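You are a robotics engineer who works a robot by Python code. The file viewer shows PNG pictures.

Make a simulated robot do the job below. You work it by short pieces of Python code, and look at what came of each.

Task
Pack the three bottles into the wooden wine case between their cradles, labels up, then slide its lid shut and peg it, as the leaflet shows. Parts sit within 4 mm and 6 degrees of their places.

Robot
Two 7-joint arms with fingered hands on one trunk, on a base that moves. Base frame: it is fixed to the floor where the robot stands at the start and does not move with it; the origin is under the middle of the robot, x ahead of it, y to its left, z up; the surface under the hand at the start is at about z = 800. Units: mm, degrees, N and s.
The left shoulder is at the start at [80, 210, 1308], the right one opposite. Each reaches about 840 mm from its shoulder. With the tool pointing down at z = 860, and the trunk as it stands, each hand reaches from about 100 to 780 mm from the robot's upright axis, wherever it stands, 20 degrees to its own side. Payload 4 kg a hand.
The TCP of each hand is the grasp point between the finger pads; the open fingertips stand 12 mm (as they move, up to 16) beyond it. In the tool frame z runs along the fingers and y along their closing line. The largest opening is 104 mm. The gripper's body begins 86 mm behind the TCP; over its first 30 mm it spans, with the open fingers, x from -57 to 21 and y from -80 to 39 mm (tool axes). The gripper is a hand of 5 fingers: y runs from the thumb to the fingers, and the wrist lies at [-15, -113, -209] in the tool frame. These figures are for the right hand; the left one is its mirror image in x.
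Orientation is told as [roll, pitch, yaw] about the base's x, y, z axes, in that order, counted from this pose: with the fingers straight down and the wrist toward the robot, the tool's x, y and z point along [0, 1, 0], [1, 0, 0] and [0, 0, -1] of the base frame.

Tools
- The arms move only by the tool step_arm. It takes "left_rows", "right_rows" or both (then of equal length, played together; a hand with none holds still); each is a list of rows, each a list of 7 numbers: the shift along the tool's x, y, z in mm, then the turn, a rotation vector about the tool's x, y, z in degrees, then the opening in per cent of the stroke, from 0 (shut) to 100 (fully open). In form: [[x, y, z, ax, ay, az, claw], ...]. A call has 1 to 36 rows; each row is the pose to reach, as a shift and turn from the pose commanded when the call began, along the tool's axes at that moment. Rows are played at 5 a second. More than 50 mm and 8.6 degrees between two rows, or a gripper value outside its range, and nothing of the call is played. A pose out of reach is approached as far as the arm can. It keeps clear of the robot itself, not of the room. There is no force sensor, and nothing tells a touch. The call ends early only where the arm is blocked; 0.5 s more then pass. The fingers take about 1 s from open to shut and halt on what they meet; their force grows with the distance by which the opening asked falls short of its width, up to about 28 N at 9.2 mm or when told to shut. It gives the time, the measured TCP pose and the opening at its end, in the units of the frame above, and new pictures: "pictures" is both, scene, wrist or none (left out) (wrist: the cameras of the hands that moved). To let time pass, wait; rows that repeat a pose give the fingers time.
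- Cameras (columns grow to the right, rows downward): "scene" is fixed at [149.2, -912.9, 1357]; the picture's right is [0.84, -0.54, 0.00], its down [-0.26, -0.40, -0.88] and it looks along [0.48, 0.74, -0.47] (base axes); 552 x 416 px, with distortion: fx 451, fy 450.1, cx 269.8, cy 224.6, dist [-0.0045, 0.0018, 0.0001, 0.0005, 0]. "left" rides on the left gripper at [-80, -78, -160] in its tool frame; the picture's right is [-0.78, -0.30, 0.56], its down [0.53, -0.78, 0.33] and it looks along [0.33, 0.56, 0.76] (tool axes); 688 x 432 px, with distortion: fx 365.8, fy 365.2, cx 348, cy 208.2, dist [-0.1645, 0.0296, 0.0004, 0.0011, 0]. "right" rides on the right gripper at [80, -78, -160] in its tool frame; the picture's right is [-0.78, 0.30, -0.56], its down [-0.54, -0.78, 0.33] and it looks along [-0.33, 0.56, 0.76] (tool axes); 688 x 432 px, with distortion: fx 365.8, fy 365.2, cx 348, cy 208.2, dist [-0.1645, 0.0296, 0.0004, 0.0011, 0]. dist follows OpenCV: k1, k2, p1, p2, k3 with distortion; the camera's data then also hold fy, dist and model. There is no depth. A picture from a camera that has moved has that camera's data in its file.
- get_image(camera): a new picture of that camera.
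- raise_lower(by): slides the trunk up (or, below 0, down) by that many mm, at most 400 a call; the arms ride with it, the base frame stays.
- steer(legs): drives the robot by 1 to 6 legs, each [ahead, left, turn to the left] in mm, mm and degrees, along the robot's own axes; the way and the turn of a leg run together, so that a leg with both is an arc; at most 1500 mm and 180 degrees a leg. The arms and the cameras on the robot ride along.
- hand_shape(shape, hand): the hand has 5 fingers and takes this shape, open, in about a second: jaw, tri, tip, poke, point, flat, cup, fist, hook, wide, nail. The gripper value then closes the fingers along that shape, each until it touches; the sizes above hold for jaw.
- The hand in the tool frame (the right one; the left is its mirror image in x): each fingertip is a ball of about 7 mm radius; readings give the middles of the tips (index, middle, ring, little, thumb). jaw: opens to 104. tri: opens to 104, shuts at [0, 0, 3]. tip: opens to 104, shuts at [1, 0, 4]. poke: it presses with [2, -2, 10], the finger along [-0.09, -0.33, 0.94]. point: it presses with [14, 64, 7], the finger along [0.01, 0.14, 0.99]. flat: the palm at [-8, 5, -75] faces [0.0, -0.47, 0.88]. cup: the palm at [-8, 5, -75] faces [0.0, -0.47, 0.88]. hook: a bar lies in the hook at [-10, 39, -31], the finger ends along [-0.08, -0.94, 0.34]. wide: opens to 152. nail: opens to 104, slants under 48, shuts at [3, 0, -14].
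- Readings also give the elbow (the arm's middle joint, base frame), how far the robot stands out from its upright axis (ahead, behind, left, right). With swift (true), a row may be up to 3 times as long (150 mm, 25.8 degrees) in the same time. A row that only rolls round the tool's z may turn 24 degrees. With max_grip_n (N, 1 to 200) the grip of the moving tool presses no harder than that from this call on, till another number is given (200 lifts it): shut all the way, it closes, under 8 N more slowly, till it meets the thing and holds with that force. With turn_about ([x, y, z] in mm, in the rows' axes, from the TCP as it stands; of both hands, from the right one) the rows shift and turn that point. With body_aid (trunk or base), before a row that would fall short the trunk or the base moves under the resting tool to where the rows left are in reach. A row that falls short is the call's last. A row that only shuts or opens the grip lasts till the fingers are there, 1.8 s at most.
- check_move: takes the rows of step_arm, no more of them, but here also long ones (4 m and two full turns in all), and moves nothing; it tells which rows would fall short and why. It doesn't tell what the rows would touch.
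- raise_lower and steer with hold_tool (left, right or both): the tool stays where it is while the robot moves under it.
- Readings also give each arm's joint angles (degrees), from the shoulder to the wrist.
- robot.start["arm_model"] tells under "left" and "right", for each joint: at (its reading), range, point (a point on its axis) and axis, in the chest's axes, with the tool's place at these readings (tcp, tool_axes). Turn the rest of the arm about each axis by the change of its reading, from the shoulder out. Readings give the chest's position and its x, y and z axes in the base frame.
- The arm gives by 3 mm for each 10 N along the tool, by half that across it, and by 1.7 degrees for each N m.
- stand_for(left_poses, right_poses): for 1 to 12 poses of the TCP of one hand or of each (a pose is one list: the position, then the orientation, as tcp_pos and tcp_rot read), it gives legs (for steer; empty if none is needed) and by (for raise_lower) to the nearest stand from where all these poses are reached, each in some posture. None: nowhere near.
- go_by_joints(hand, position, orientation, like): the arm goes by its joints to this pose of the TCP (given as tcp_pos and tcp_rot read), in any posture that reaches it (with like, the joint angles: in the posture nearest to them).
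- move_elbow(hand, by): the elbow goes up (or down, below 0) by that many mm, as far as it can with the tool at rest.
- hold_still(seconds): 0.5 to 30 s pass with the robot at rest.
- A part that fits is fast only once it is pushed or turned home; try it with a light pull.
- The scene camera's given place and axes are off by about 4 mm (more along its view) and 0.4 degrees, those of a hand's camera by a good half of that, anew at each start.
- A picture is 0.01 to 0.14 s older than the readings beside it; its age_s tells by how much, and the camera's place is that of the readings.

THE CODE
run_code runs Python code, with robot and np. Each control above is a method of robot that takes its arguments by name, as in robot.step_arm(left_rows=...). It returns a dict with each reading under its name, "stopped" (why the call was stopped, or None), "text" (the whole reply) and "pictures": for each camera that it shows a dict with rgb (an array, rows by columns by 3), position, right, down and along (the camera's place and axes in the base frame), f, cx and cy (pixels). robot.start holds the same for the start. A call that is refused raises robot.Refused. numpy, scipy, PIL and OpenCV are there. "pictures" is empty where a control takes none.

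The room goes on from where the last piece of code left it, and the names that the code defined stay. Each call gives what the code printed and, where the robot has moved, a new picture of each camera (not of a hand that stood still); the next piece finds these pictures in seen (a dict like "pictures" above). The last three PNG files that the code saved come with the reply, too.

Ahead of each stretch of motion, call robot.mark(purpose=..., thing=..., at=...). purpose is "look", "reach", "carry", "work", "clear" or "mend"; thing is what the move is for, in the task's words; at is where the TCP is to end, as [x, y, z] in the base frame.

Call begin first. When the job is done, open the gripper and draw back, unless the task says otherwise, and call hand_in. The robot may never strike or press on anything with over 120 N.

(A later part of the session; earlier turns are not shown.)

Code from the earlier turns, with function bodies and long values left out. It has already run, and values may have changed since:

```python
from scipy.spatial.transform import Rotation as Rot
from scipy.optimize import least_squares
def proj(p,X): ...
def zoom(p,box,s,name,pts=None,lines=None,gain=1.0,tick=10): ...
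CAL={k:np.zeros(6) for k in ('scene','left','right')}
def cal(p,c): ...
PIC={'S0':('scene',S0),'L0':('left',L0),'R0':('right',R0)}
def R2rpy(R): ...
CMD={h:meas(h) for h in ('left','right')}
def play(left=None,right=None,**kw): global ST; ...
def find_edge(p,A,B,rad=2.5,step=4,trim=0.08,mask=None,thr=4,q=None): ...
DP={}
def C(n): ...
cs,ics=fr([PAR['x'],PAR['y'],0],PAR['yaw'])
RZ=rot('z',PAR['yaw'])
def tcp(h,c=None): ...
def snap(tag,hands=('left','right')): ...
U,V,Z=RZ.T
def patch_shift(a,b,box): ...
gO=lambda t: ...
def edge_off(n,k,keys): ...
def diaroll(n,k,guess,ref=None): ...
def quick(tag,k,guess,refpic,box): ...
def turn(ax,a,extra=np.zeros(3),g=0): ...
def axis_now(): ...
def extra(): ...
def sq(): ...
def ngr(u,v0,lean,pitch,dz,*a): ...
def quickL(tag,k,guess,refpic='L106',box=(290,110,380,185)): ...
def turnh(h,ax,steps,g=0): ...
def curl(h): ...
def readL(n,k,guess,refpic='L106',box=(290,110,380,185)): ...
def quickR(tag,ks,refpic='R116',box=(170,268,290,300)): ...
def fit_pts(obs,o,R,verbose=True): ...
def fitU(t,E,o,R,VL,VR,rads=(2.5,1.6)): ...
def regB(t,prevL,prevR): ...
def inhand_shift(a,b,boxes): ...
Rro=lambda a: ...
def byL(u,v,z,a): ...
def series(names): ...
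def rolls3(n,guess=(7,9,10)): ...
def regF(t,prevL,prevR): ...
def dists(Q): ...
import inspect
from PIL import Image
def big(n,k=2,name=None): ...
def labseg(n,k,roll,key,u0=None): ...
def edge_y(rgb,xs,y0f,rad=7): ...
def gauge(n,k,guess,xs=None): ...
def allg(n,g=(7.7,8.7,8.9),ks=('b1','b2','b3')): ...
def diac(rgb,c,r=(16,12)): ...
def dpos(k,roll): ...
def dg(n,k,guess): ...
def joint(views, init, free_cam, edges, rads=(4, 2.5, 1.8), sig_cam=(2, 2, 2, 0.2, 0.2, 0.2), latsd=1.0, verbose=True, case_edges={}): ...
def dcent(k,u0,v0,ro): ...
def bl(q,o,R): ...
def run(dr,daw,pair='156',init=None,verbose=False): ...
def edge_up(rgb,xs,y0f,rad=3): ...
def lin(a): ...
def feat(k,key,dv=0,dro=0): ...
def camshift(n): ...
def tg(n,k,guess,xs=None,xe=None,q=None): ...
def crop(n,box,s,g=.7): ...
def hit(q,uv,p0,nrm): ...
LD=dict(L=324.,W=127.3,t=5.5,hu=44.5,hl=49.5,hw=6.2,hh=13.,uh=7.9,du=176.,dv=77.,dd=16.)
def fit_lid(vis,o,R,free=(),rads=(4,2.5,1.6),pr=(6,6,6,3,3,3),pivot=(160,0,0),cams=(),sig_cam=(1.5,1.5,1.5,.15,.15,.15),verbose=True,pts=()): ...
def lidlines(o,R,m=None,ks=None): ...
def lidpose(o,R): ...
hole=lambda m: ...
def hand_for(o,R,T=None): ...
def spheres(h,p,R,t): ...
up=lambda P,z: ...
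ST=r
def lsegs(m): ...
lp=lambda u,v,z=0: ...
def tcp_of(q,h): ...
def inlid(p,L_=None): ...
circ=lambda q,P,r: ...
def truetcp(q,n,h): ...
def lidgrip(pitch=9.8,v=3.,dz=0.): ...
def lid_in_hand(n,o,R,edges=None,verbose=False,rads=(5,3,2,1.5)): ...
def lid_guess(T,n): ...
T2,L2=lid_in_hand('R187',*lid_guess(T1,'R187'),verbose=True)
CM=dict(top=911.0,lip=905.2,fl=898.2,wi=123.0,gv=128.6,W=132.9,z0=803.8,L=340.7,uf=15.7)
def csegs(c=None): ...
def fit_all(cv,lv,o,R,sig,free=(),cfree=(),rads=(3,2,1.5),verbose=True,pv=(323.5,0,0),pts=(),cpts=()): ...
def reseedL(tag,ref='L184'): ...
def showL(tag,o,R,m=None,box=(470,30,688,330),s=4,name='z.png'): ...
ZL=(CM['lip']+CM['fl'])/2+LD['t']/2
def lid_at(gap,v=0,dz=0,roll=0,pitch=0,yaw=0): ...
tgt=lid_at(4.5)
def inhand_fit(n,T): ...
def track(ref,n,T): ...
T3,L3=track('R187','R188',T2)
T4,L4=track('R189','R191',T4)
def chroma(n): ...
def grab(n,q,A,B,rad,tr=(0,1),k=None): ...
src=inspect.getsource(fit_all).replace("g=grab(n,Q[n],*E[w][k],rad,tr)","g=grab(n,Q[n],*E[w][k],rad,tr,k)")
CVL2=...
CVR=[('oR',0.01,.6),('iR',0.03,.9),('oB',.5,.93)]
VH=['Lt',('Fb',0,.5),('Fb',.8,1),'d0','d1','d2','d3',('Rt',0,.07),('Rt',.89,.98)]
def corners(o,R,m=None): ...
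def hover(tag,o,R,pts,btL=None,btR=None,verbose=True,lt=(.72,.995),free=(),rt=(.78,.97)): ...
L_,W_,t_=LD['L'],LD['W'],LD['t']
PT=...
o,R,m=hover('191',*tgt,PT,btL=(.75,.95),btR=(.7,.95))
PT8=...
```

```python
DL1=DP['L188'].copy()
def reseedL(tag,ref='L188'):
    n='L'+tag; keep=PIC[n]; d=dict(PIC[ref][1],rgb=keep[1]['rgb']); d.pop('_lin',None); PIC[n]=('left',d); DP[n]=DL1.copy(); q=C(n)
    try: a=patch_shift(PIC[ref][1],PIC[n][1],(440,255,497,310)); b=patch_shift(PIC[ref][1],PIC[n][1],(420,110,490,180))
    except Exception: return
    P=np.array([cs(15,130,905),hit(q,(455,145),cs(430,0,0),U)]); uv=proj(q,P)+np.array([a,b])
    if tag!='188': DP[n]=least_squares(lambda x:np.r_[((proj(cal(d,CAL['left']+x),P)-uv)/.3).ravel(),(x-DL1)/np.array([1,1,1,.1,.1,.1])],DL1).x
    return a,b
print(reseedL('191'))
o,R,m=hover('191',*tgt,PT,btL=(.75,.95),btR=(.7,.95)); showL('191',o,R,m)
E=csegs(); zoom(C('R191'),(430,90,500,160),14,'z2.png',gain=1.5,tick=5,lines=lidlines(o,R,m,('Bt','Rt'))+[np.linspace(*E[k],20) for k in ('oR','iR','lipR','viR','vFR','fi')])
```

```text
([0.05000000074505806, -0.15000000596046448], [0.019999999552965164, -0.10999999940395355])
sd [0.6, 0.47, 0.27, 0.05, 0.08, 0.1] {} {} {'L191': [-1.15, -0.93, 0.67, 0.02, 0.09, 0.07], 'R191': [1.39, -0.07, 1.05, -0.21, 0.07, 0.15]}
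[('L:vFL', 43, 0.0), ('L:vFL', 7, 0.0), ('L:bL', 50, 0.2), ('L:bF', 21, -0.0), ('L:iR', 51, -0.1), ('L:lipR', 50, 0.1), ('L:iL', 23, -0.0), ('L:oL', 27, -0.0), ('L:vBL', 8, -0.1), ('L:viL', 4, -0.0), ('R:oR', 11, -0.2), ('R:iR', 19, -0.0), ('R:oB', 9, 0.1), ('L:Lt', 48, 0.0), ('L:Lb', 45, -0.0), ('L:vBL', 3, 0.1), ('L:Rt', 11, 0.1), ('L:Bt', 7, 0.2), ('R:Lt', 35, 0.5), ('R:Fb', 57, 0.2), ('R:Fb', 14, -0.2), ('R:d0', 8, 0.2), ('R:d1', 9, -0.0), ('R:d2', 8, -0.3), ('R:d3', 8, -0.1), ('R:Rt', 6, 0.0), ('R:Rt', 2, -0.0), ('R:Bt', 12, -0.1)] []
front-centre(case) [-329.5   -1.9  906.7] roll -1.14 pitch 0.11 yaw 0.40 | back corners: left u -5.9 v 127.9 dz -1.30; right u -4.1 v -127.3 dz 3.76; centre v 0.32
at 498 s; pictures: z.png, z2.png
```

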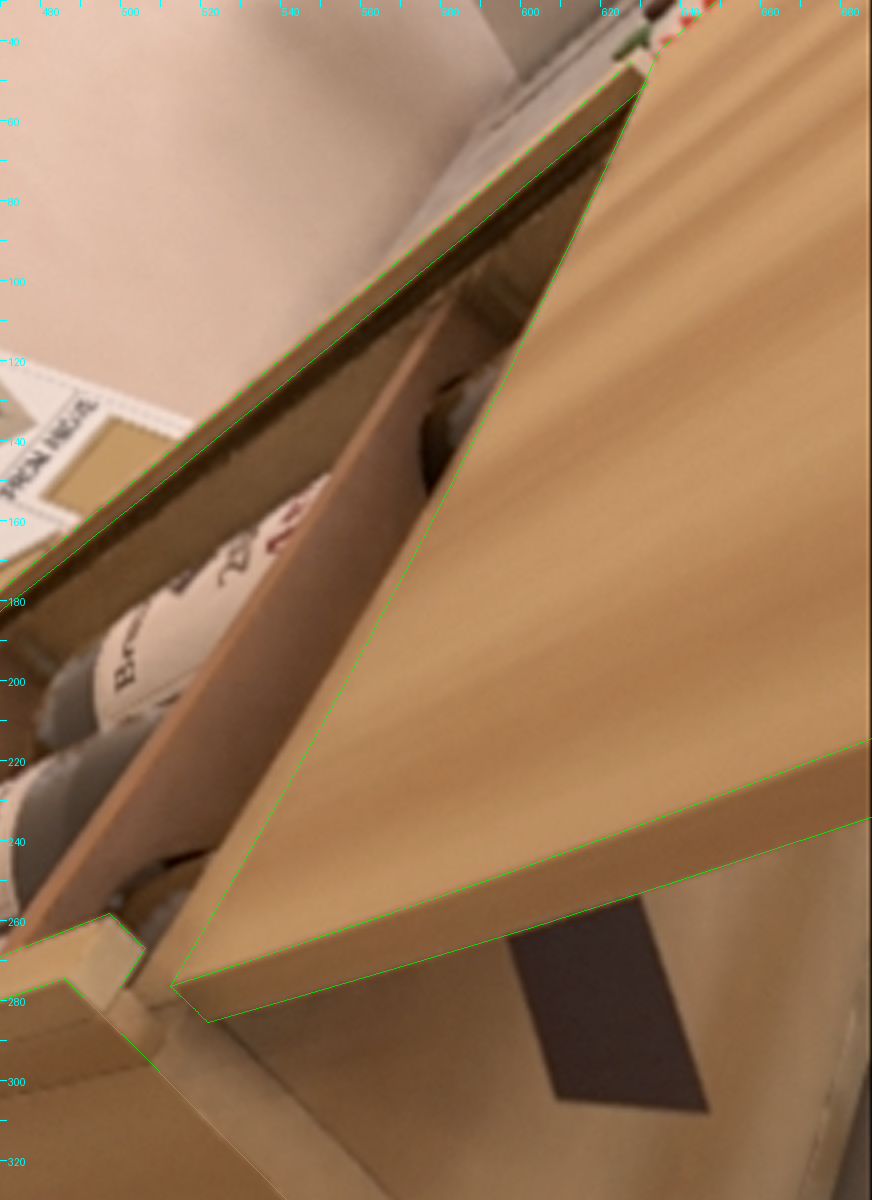

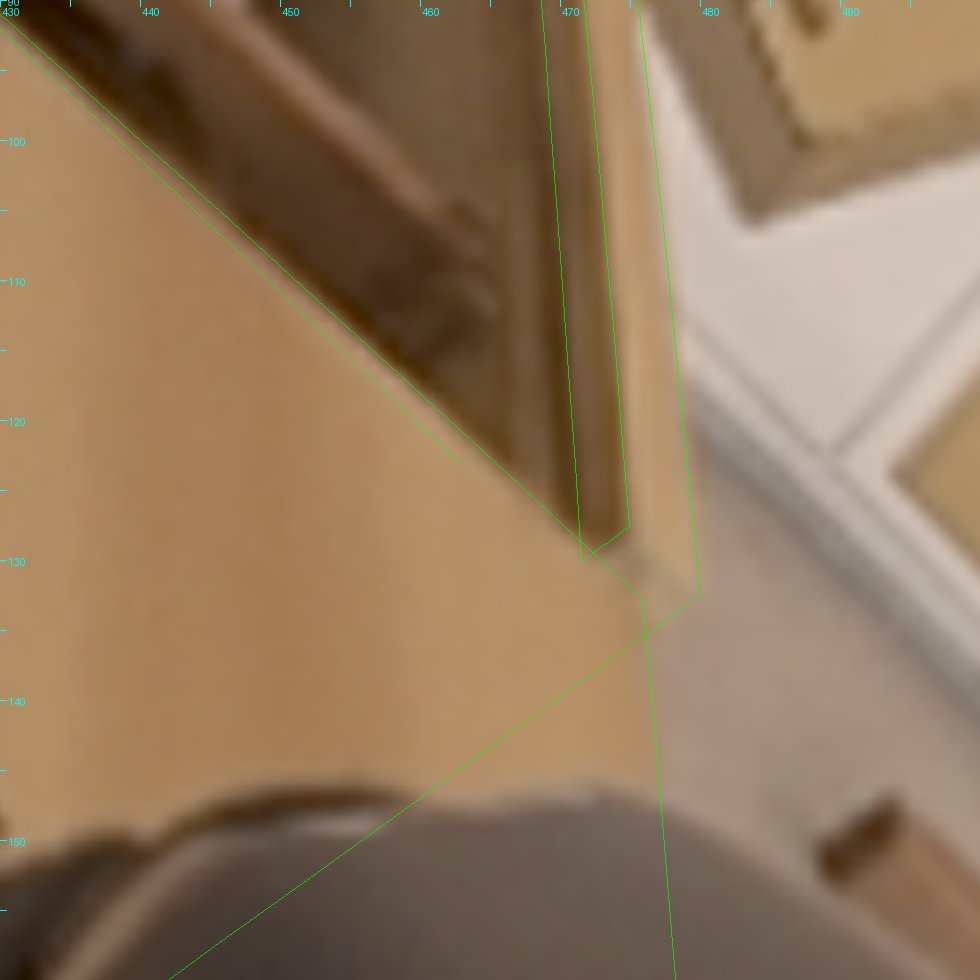

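```python
print(ST['right_fingertips'],ST['right_width'])
Image.fromarray(np.vstack([np.hstack([crop(n,(320,170,450,280),6) for n in ('R187','R188')]),np.hstack([crop(n,(320,170,450,280),6) for n in ('R189','R191')])])).save('z.png')
Image.fromarray(np.hstack([crop(n,(295,290,365,370),7) for n in ('R187','R188','R191')])).save('z2.png')
```

```text
[[6.8, 30.7, 3.5], [-10.9, 30.1, 4.0], [-29.0, 30.7, -0.3], [-42.8, 26.7, -12.4], [0.3, -30.3, 2.7]] 40.5
at 498 s; pictures: z.png, z2.png
```

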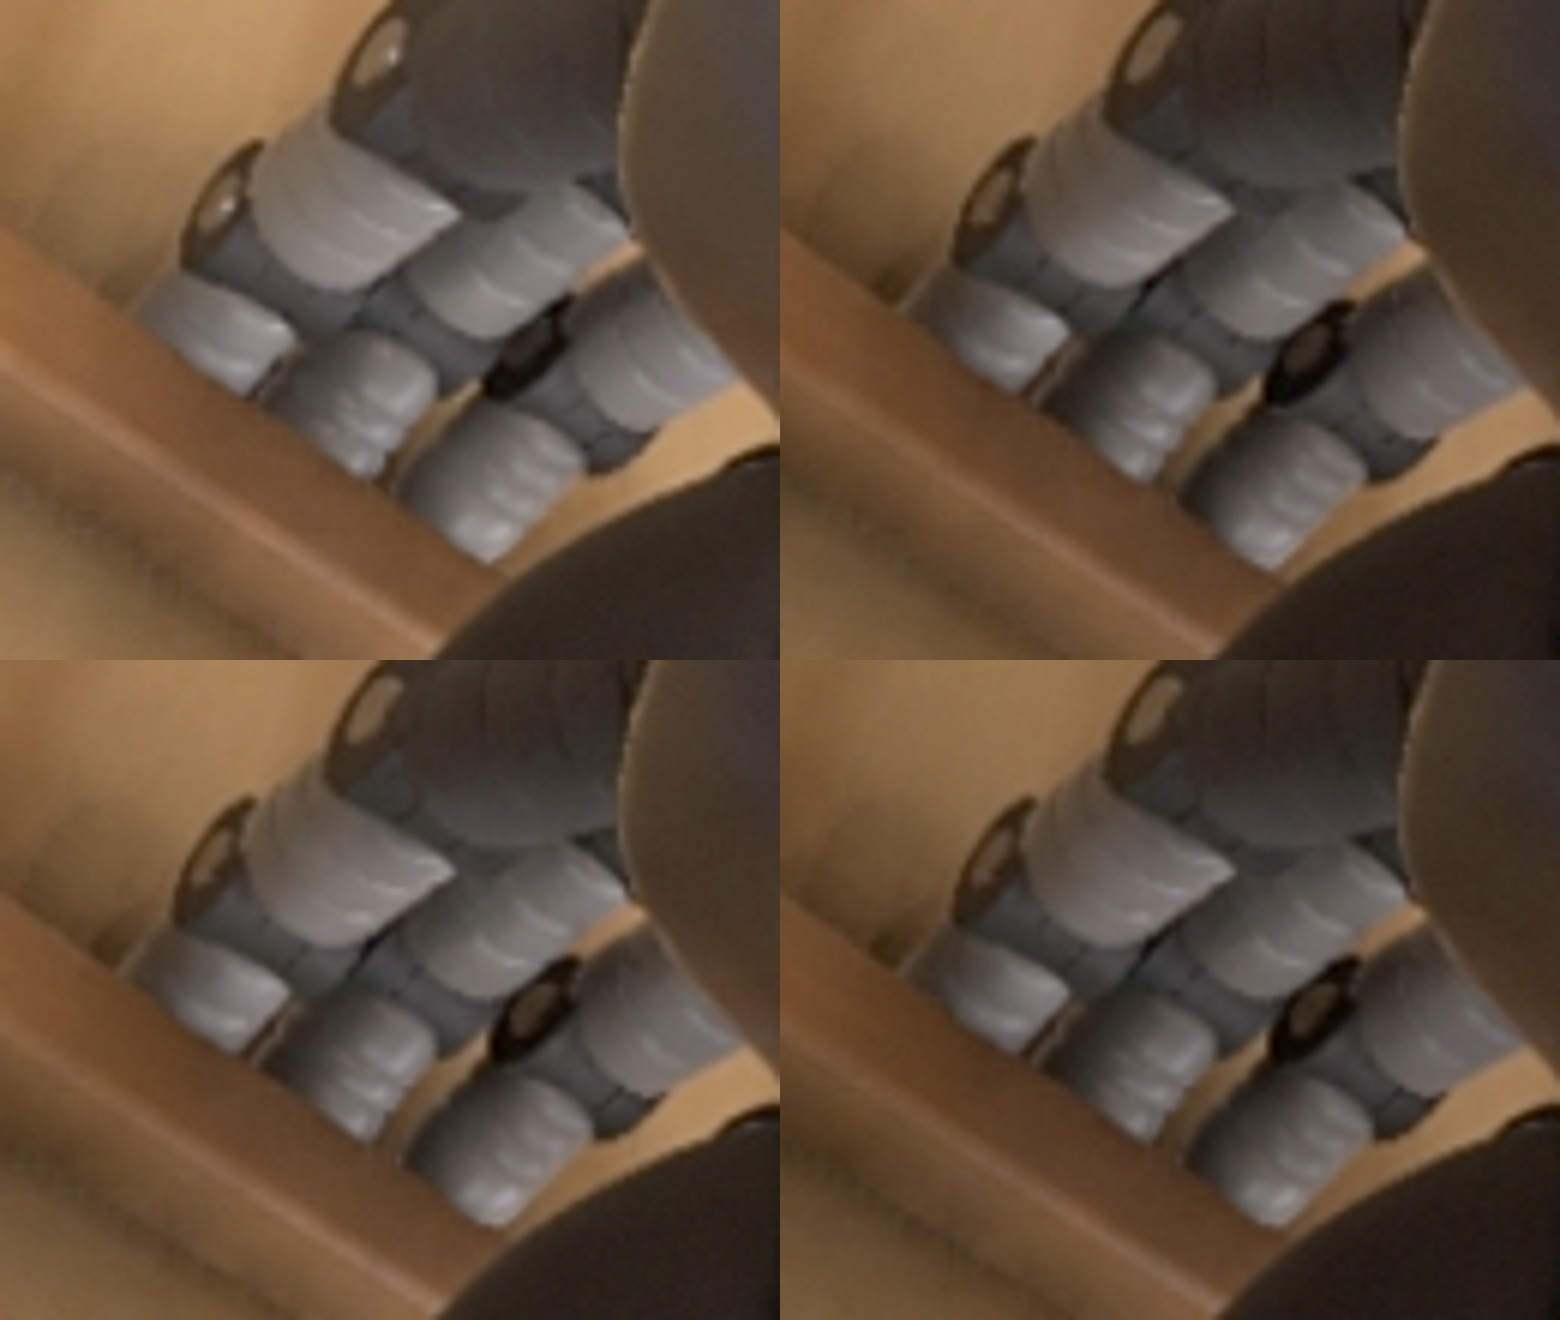

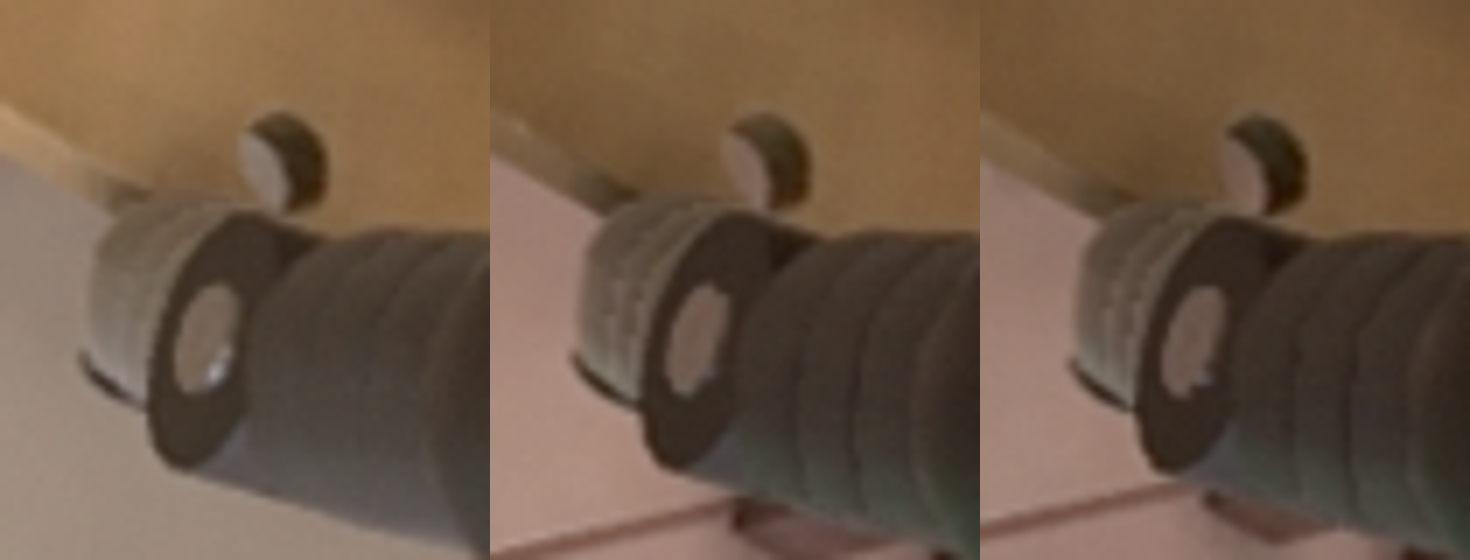

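```python
def lid_free(uL,vL,dzB,yaw,roll=0.,dzF=0.):
    pit=np.degrees((dzF-dzB)/(LD['L']-26)); Rd=RZ@Rot.from_euler('xyz',[roll,pit,yaw],degrees=True).as_matrix()
    od=cs(uL,vL,0)-Rd@np.array([LD['L'],LD['W'],0]); od[2]=ZL+dzF-Rd[2,0]*26; return od,Rd
REF=(o.copy(),R.copy(),CMD['right'][0].copy(),CMD['right'][1].copy())
def hrow(od,Rd,g=0):
    o_,R_,p,Rc=REF; M=Rd@R_.T; return (od+M@(p-o_),M@Rc,g)
A_=[(-7,121,3.5,-.3,-.2,1),(-3,119.3,3.5,-1.5,-.2,1),(3,119.3,3.5,-2.5,-.2,.5),(8,119.3,3.5,-3.1,-.2,0)]
s=[hrow(*lid_free(*a)) for a in A_]
robot.mark(purpose='carry',thing='lid',at=list(map(float,s[-1][0])))
r=play(right=s); snap('192'); tgt=lid_free(*A_[-1]); reseedL('192')
print(proj(C('L192'),np.array([tgt[0]+tgt[1]@np.array(P) for P in ((L_,W_,0),(L_,-W_,0))])).round(1))
zoom(PIC['L192'][1],(470,235,550,305),12,'z.png',gain=1.3,tick=5); zoom(PIC['L192'][1],(610,15,680,85),13,'z2.png',gain=1.2,tick=5)
for bx in ((86,177,106,197),(476,396,496,416),(291,47,335,91)):
    try: print(patch_shift(PIC['R191'][1],PIC['R192'][1],bx))
    except Exception as e: print('x')
```

```text
t 499.5 stopped None
right [ 227.  -131.   910.8] [  0.9 -11.2   5.7] w 40.5 err [-2.6 -1.5 -2.5] [-0.25, 0.0, 0.23] q [ 24.7 -40.9 -57.6 112.8 -54.8 -43.7  30.2] elb [-199.3, -285.6, 1088.5]
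[[495.6 262.5]
 [638.2  37.8]]
[19.100000381469727, -15.4399995803833]
[3.0299999713897705, 2.1700000762939453]
[0.009999999776482582, 0.3100000023841858]
at 499 s; pictures: scene, right, z.png, z2.png
```

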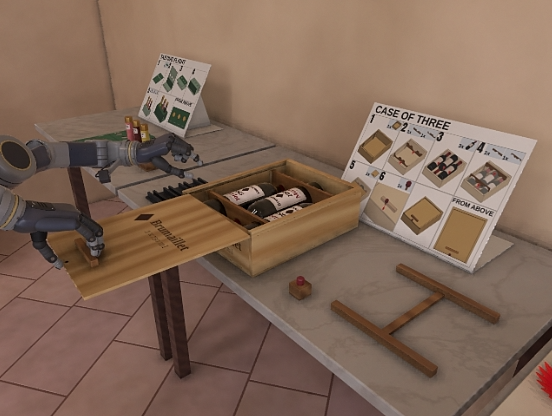

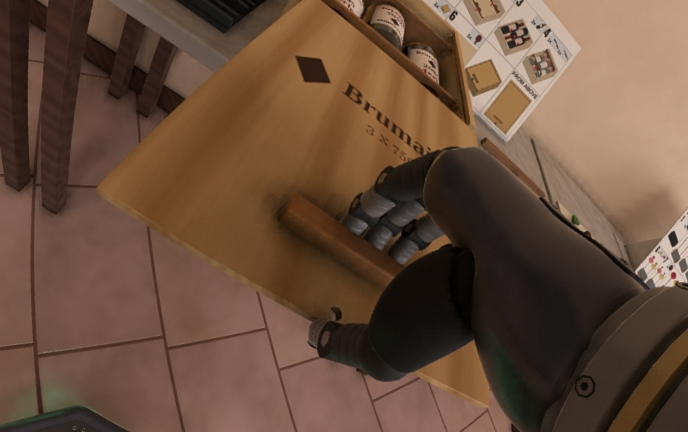

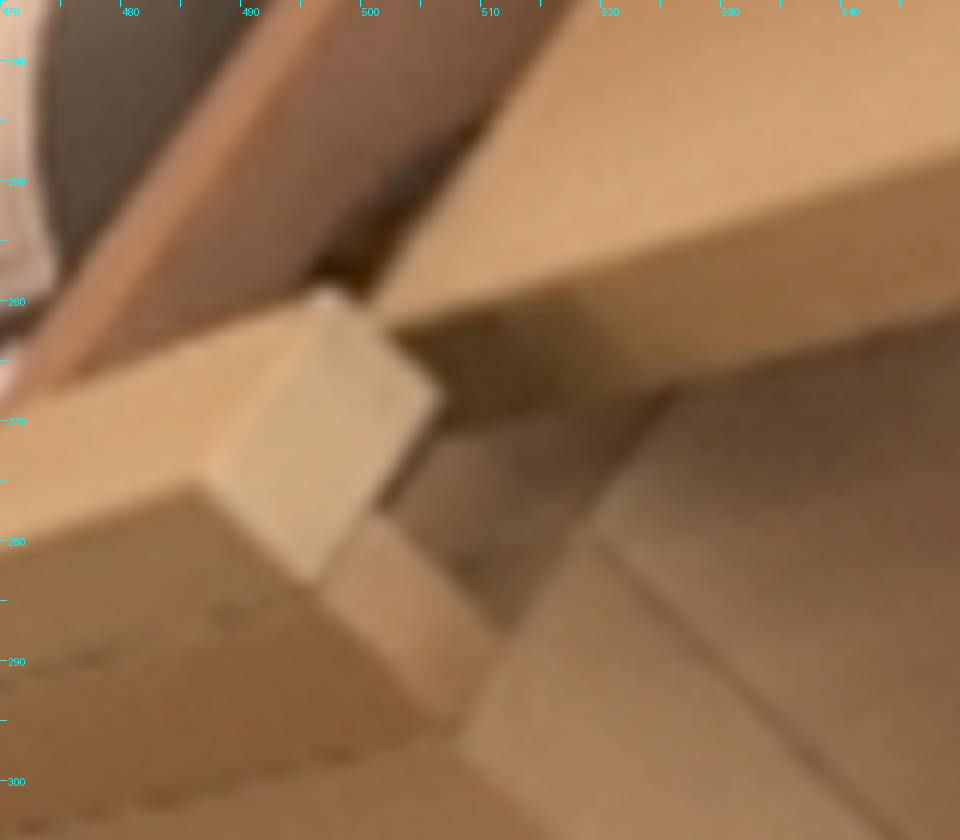

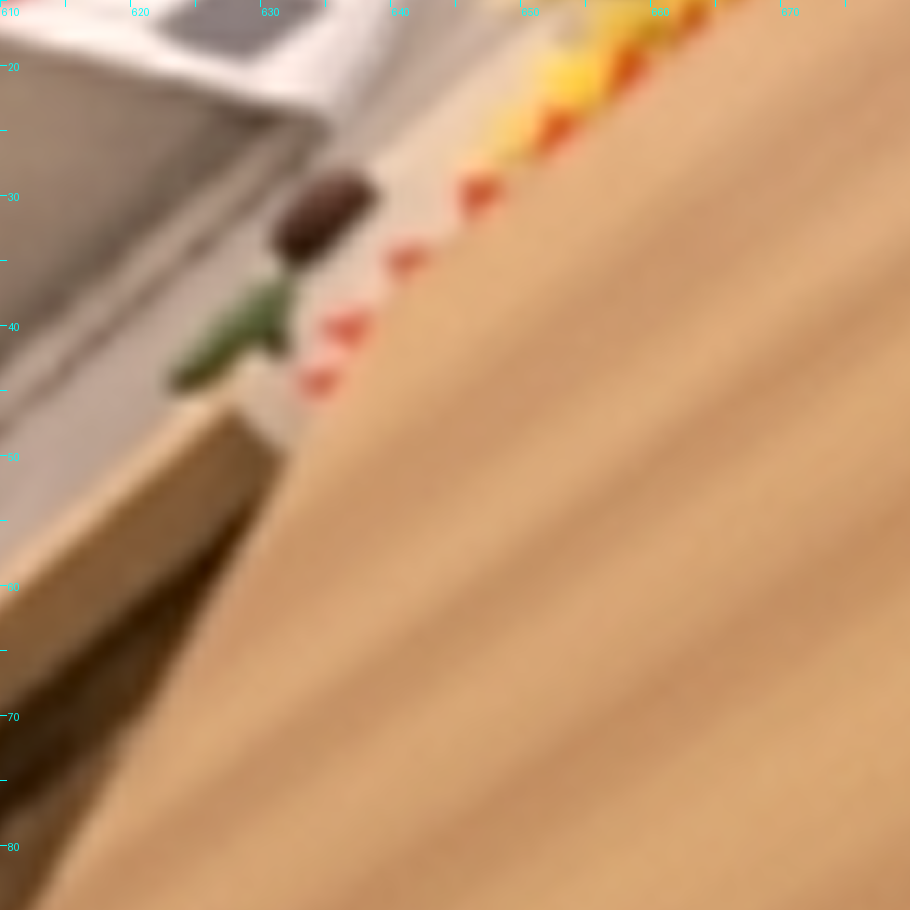

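```python
CVL2=[k for k in CVL2 if k!='viL']
PT=[('L',(L_,W_,0),(499,263.3)),('L',(L_,-W_,0),(640.5,37.5)),('R',(0,-W_,0),(488.7,406)),('R',(0,-W_,-t_),(481,408.3)),('R',(0,W_,0),(96.5,187)),('R',(0,W_,-t_),(95.3,193)),('R',(190.8,77.8,0),(313,69.3))]
o,R,m=hover('192',*tgt,PT,btL=(.03,.95),btR=(.12,.95),lt=(.72,.98)); showL('192',o,R,m)
```

```text
sd [0.72, 0.53, 0.27, 0.06, 0.08, 0.12] {} {} {'L192': [-1.4, -1.08, 0.57, 0.01, 0.07, 0.08], 'R192': [-0.05, 0.26, -0.57, 0.02, -0.04, 0.02]}
[('L:vFL', 43, 0.1), ('L:vFL', 6, -0.2), ('L:bL', 50, 0.2), ('L:bF', 21, 0.0), ('L:iR', 51, -0.1), ('L:lipR', 50, 0.1), ('L:iL', 21, 0.0), ('L:oL', 27, -0.0), ('L:vBL', 8, -0.1), ('R:oR', 13, -0.1), ('R:iR', 20, 0.0), ('R:oB', 7, 0.1), ('L:Lt', 48, -0.0), ('L:Lb', 43, -0.0), ('L:Rt', 8, -0.0), ('L:Bt', 60, 0.0), ('R:Lt', 33, 0.4), ('R:Fb', 58, 0.2), ('R:Fb', 14, -0.1), ('R:d0', 8, 0.1), ('R:d1', 9, 0.0), ('R:d2', 8, -0.3), ('R:d3', 8, -0.2), ('R:Rt', 6, 0.1), ('R:Rt', 3, 0.1), ('R:Bt', 44, -0.1)] []
front-centre(case) [-323.7   10.6  904.4] roll -0.36 pitch -0.57 yaw -3.34 | back corners: left u 7.8 v 119.1 dz 1.97; right u -7.1 v -135.8 dz 3.58; centre v -8.36
at 499 s; pictures: z.png
```

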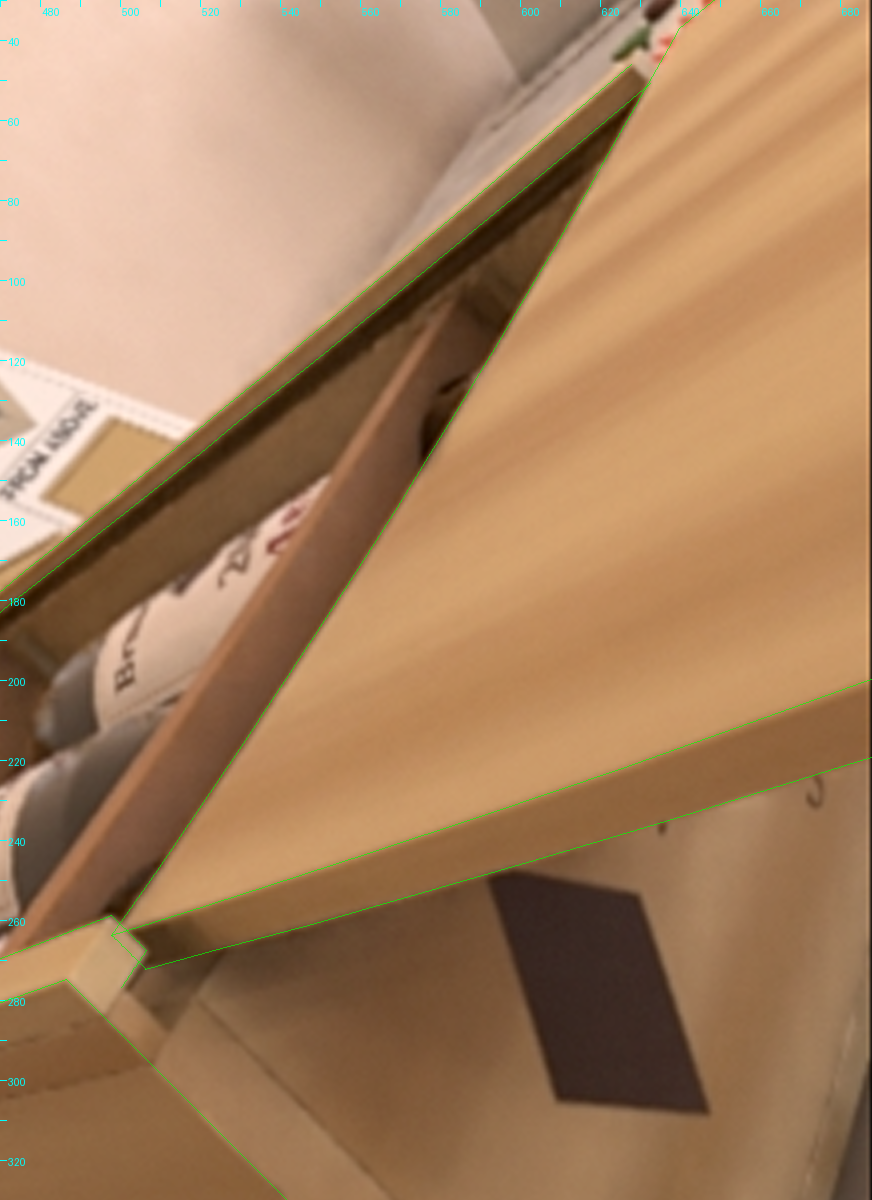

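```python
REF=(o.copy(),R.copy(),CMD['right'][0].copy(),CMD['right'][1].copy())
B_=[(9,119.3,-3,-3.3,-.05,0),(9.5,120,-9,-3.2,-.05,0),(8.8,127,-9,-2.6,-.05,0),(7,134,-9,-1.8,0,0),(7,135,-9,-1.4,0,0),(7.5,134.5,-9,-.2,0,0),(10.5,133,-9,.9,0,0)]
s=[hrow(*lid_free(*a)) for a in B_]
robot.mark(purpose='work',thing='lid (into its groove)',at=list(map(float,s[-1][0])))
r=play(right=s); snap('193')
zoom(PIC['L193'][1],(460,230,550,305),11,'z.png',gain=1.3,tick=5); zoom(PIC['L193'][1],(600,15,680,95),12,'z2.png',gain=1.2,tick=5); zoom(PIC['R193'][1],(430,90,510,160),12,'z3.png',gain=1.5,tick=5)
```

```text
t 501.8 stopped None
right [ 241.3 -135.8  911.8] [ 1.4 -8.9  9.8] w 40.5 err [-1.3  0.3 -1.6] [-0.18, 0.01, 0.19] q [ 25.1 -34.8 -56.9 114.3 -41.3 -48.5  19.8] elb [-176.9, -297.0, 1065.3]
at 502 s; pictures: scene, right, z.png, z2.png, z3.png
```

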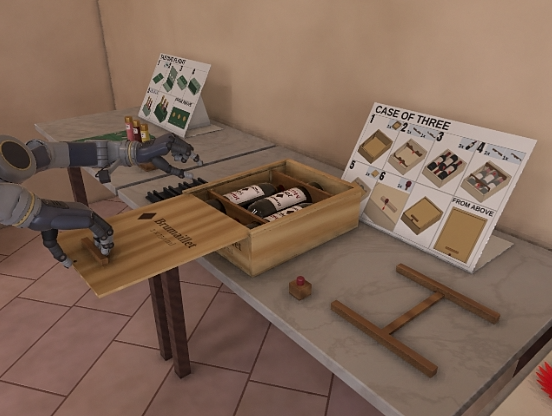

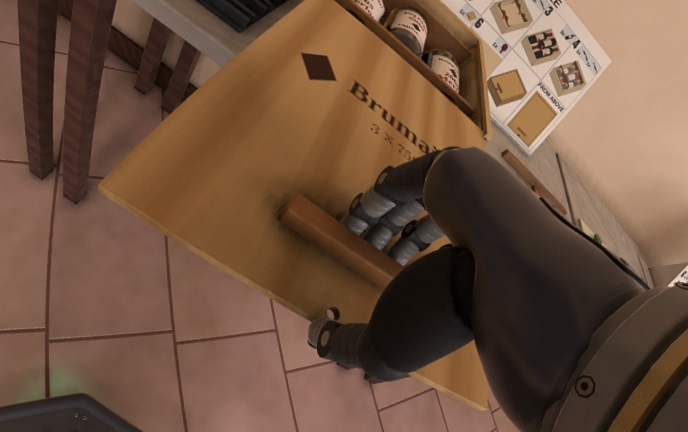

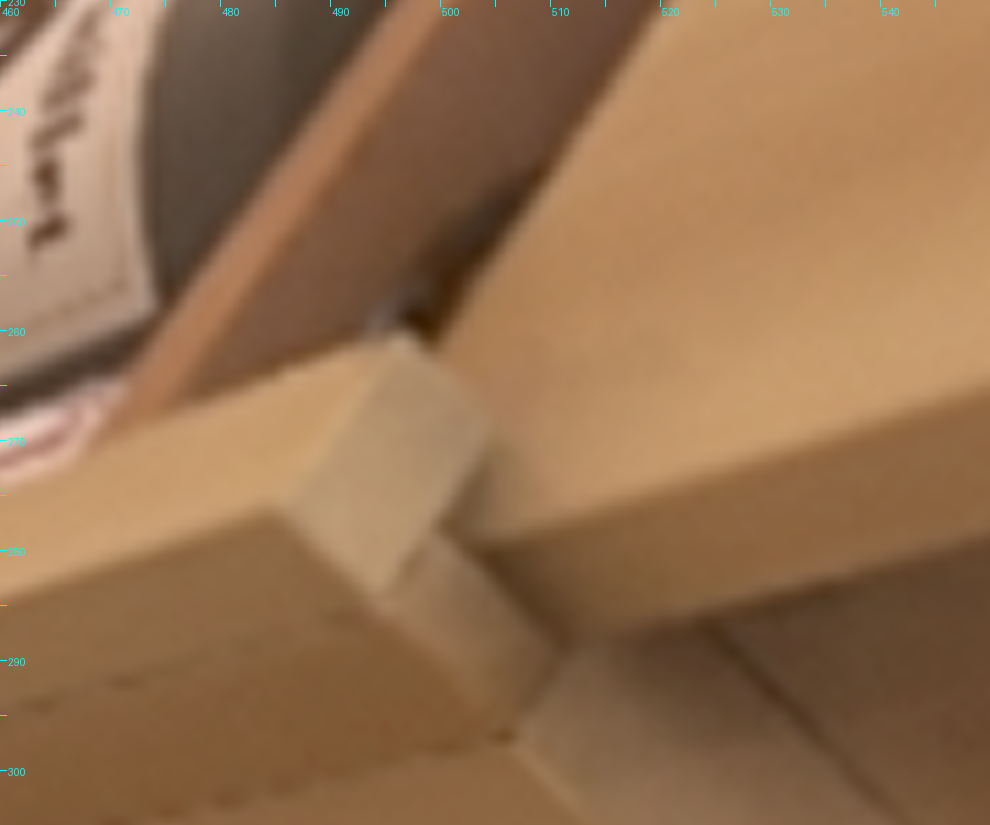

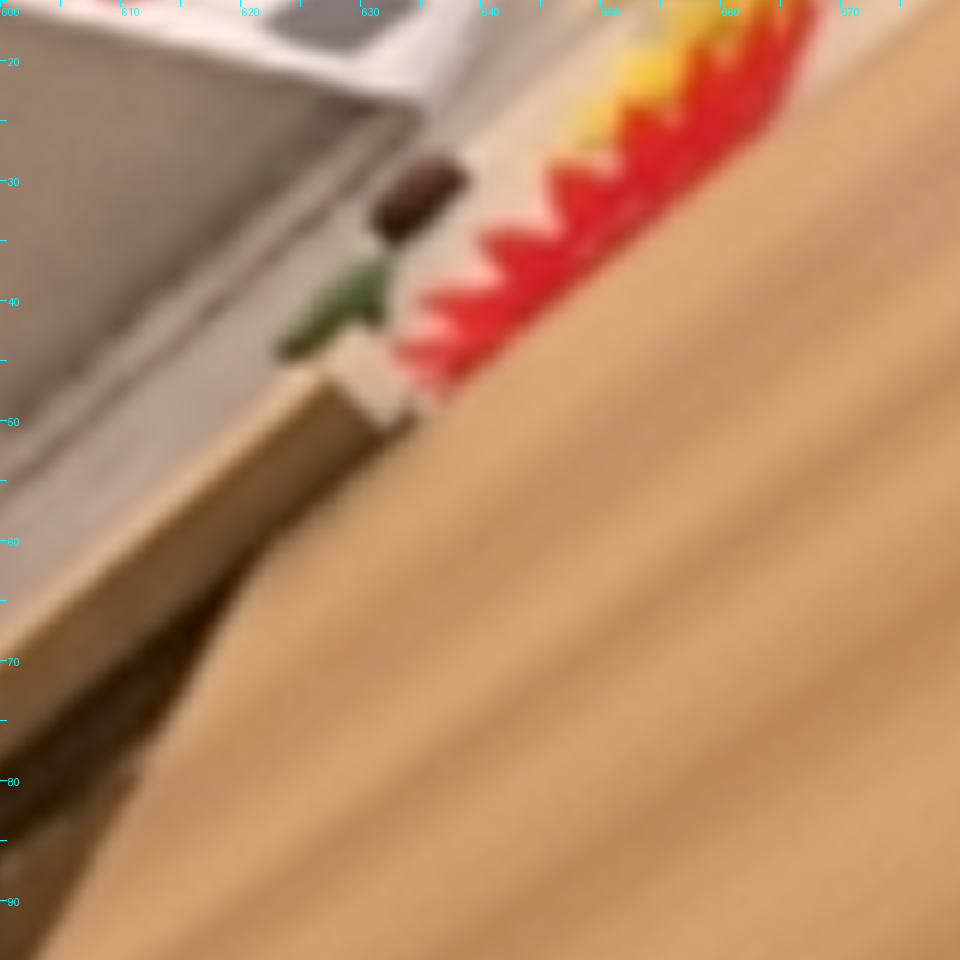

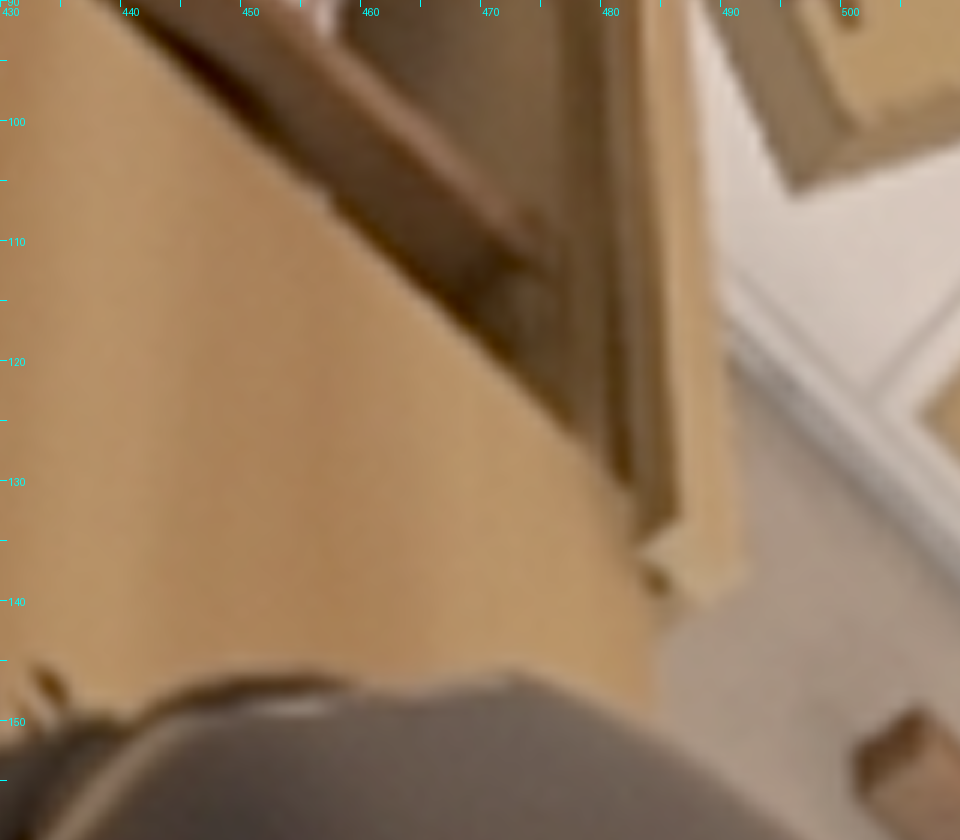

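```python
g0=lid_at(-12.5,0.6,-.6)
PT=[('L',(L_-13,W_,0),(502,280)),('R',(0,-W_,0),(486.5,408)),('R',(0,W_,-t_),(98,191.5)),('R',(190.8,77.8,0),(318.7,67))]
o,R,m=hover('193',*g0,PT,btL=(.1,.9),btR=(.12,.9),lt=(.72,.94),rt=(.75,.93)); showL('193',o,R,m)
print(robot.get_image(camera='scene')['text'][:30])
```

```text
sd [0.87, 0.6, 0.33, 0.07, 0.08, 0.12] {} {} {'L193': [-0.53, -1.65, 0.42, 0.07, 0.15, 0.05], 'R193': [-1.44, 0.64, -8.12, 0.18, -0.08, 0.2]}
[('L:vFL', 44, 0.0), ('L:vFL', 6, -0.1), ('L:bL', 50, 0.2), ('L:bF', 21, 0.1), ('L:iR', 51, -0.1), ('L:lipR', 50, 0.1), ('L:iL', 23, -0.0), ('L:oL', 26, -0.0), ('L:vBL', 8, -0.1), ('R:oR', 12, -0.2), ('R:iR', 20, -0.0), ('R:oB', 8, -0.0), ('L:Lt', 46, 0.3), ('L:Lb', 44, -0.3), ('L:Rt', 5, -0.3), ('L:Bt', 52, -0.1), ('R:Lt', 23, -0.0), ('R:Fb', 59, -0.0), ('R:Fb', 13, 0.0), ('R:d0', 8, -0.2), ('R:d1', 9, 0.0), ('R:d2', 8, -0.0), ('R:d3', 8, -0.1), ('R:Rt', 7, 0.1), ('R:Rt', 2, -0.1), ('R:Bt', 42, -0.4)] []
front-centre(case) [-318.8    6.5  907.8] roll -0.35 pitch 0.08 yaw -0.41 | back corners: left u 6.6 v 131.8 dz 1.69; right u 4.7 v -123.5 dz 3.27; centre v 4.16
taken
at 502 s; pictures: z.png
```

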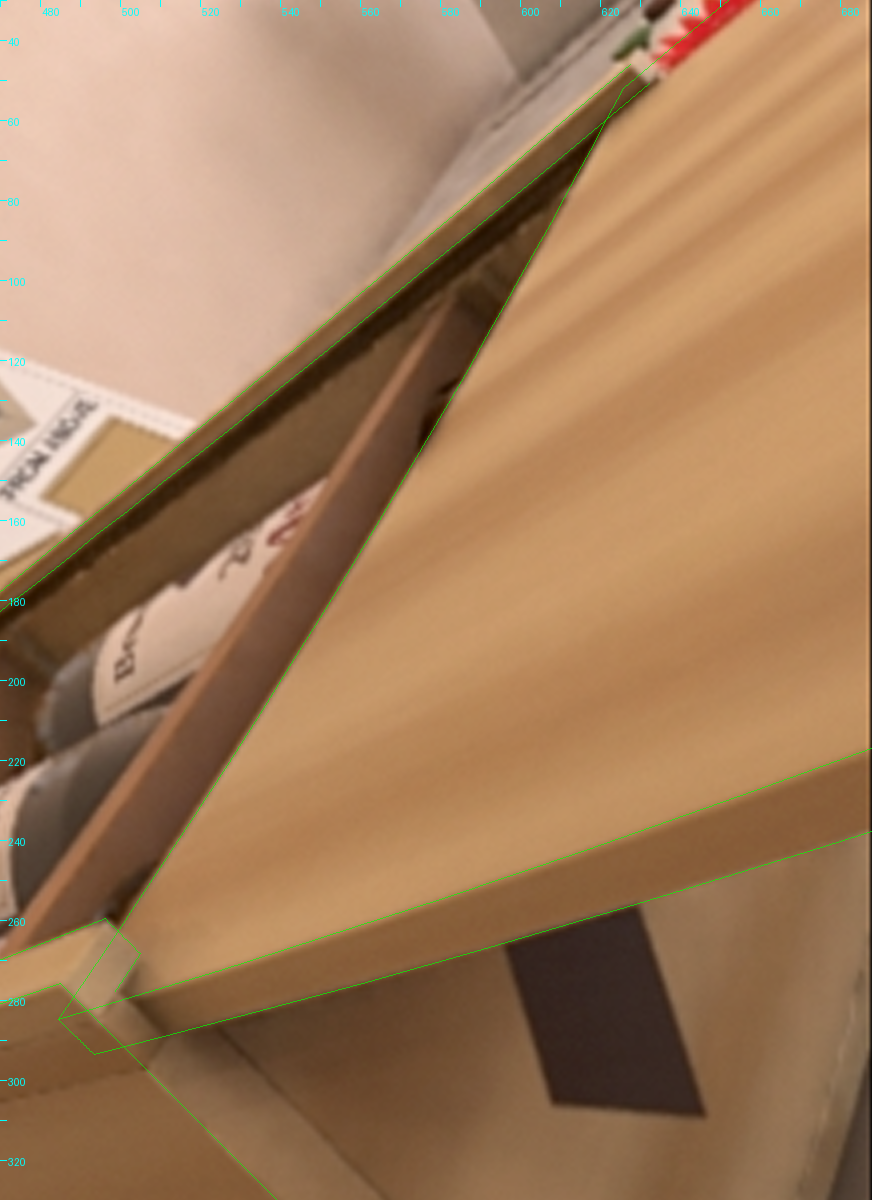

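```python
steps=np.array([10,26,40,45,45,45,42,30,15,6]); u=12.5+np.cumsum(steps*304/steps.sum())
s=[]
for ui in u:
    f=np.clip((ui-12)/110,0,1); yaw=.9*(1-f); pre_=-9*(1-f)-5*f
    pit=np.degrees((0-pre_)/(LD['L']-26)); Rd=RZ@Rot.from_euler('xyz',[0,pit,yaw],degrees=True).as_matrix()
    g=cs(ui-LD['L']+26,.66*(1-f),ZL-.4*f); s.append(hrow(g-Rd[:,0]*26,Rd))
print(np.round(ics(s[0][0])-ics(CMD['right'][0]),1),np.round(ics(s[-1][0]),1))
robot.mark(purpose='work',thing='lid (slide shut)',at=list(map(float,s[-1][0])))
r=play(right=s); snap('194'); big('L194'); big('R194')
```

```text
[ 9.8 -0.1 -0. ] [ 21.3   3.3 913.1]
t 505.2 stopped None
right [541.9 -98.8 915.9] [ 1.6 -8.6  8.8] w 34.3 err [-2.  -1.4  2.8] [-0.13, 1.1, 0.12] q [ -9.   41.2 -38.1  58.8  -2.  -54.4  40.2] elb [179.9, -341.9, 1070.0]
at 505 s; pictures: scene, right, L194.png, R194.png
```

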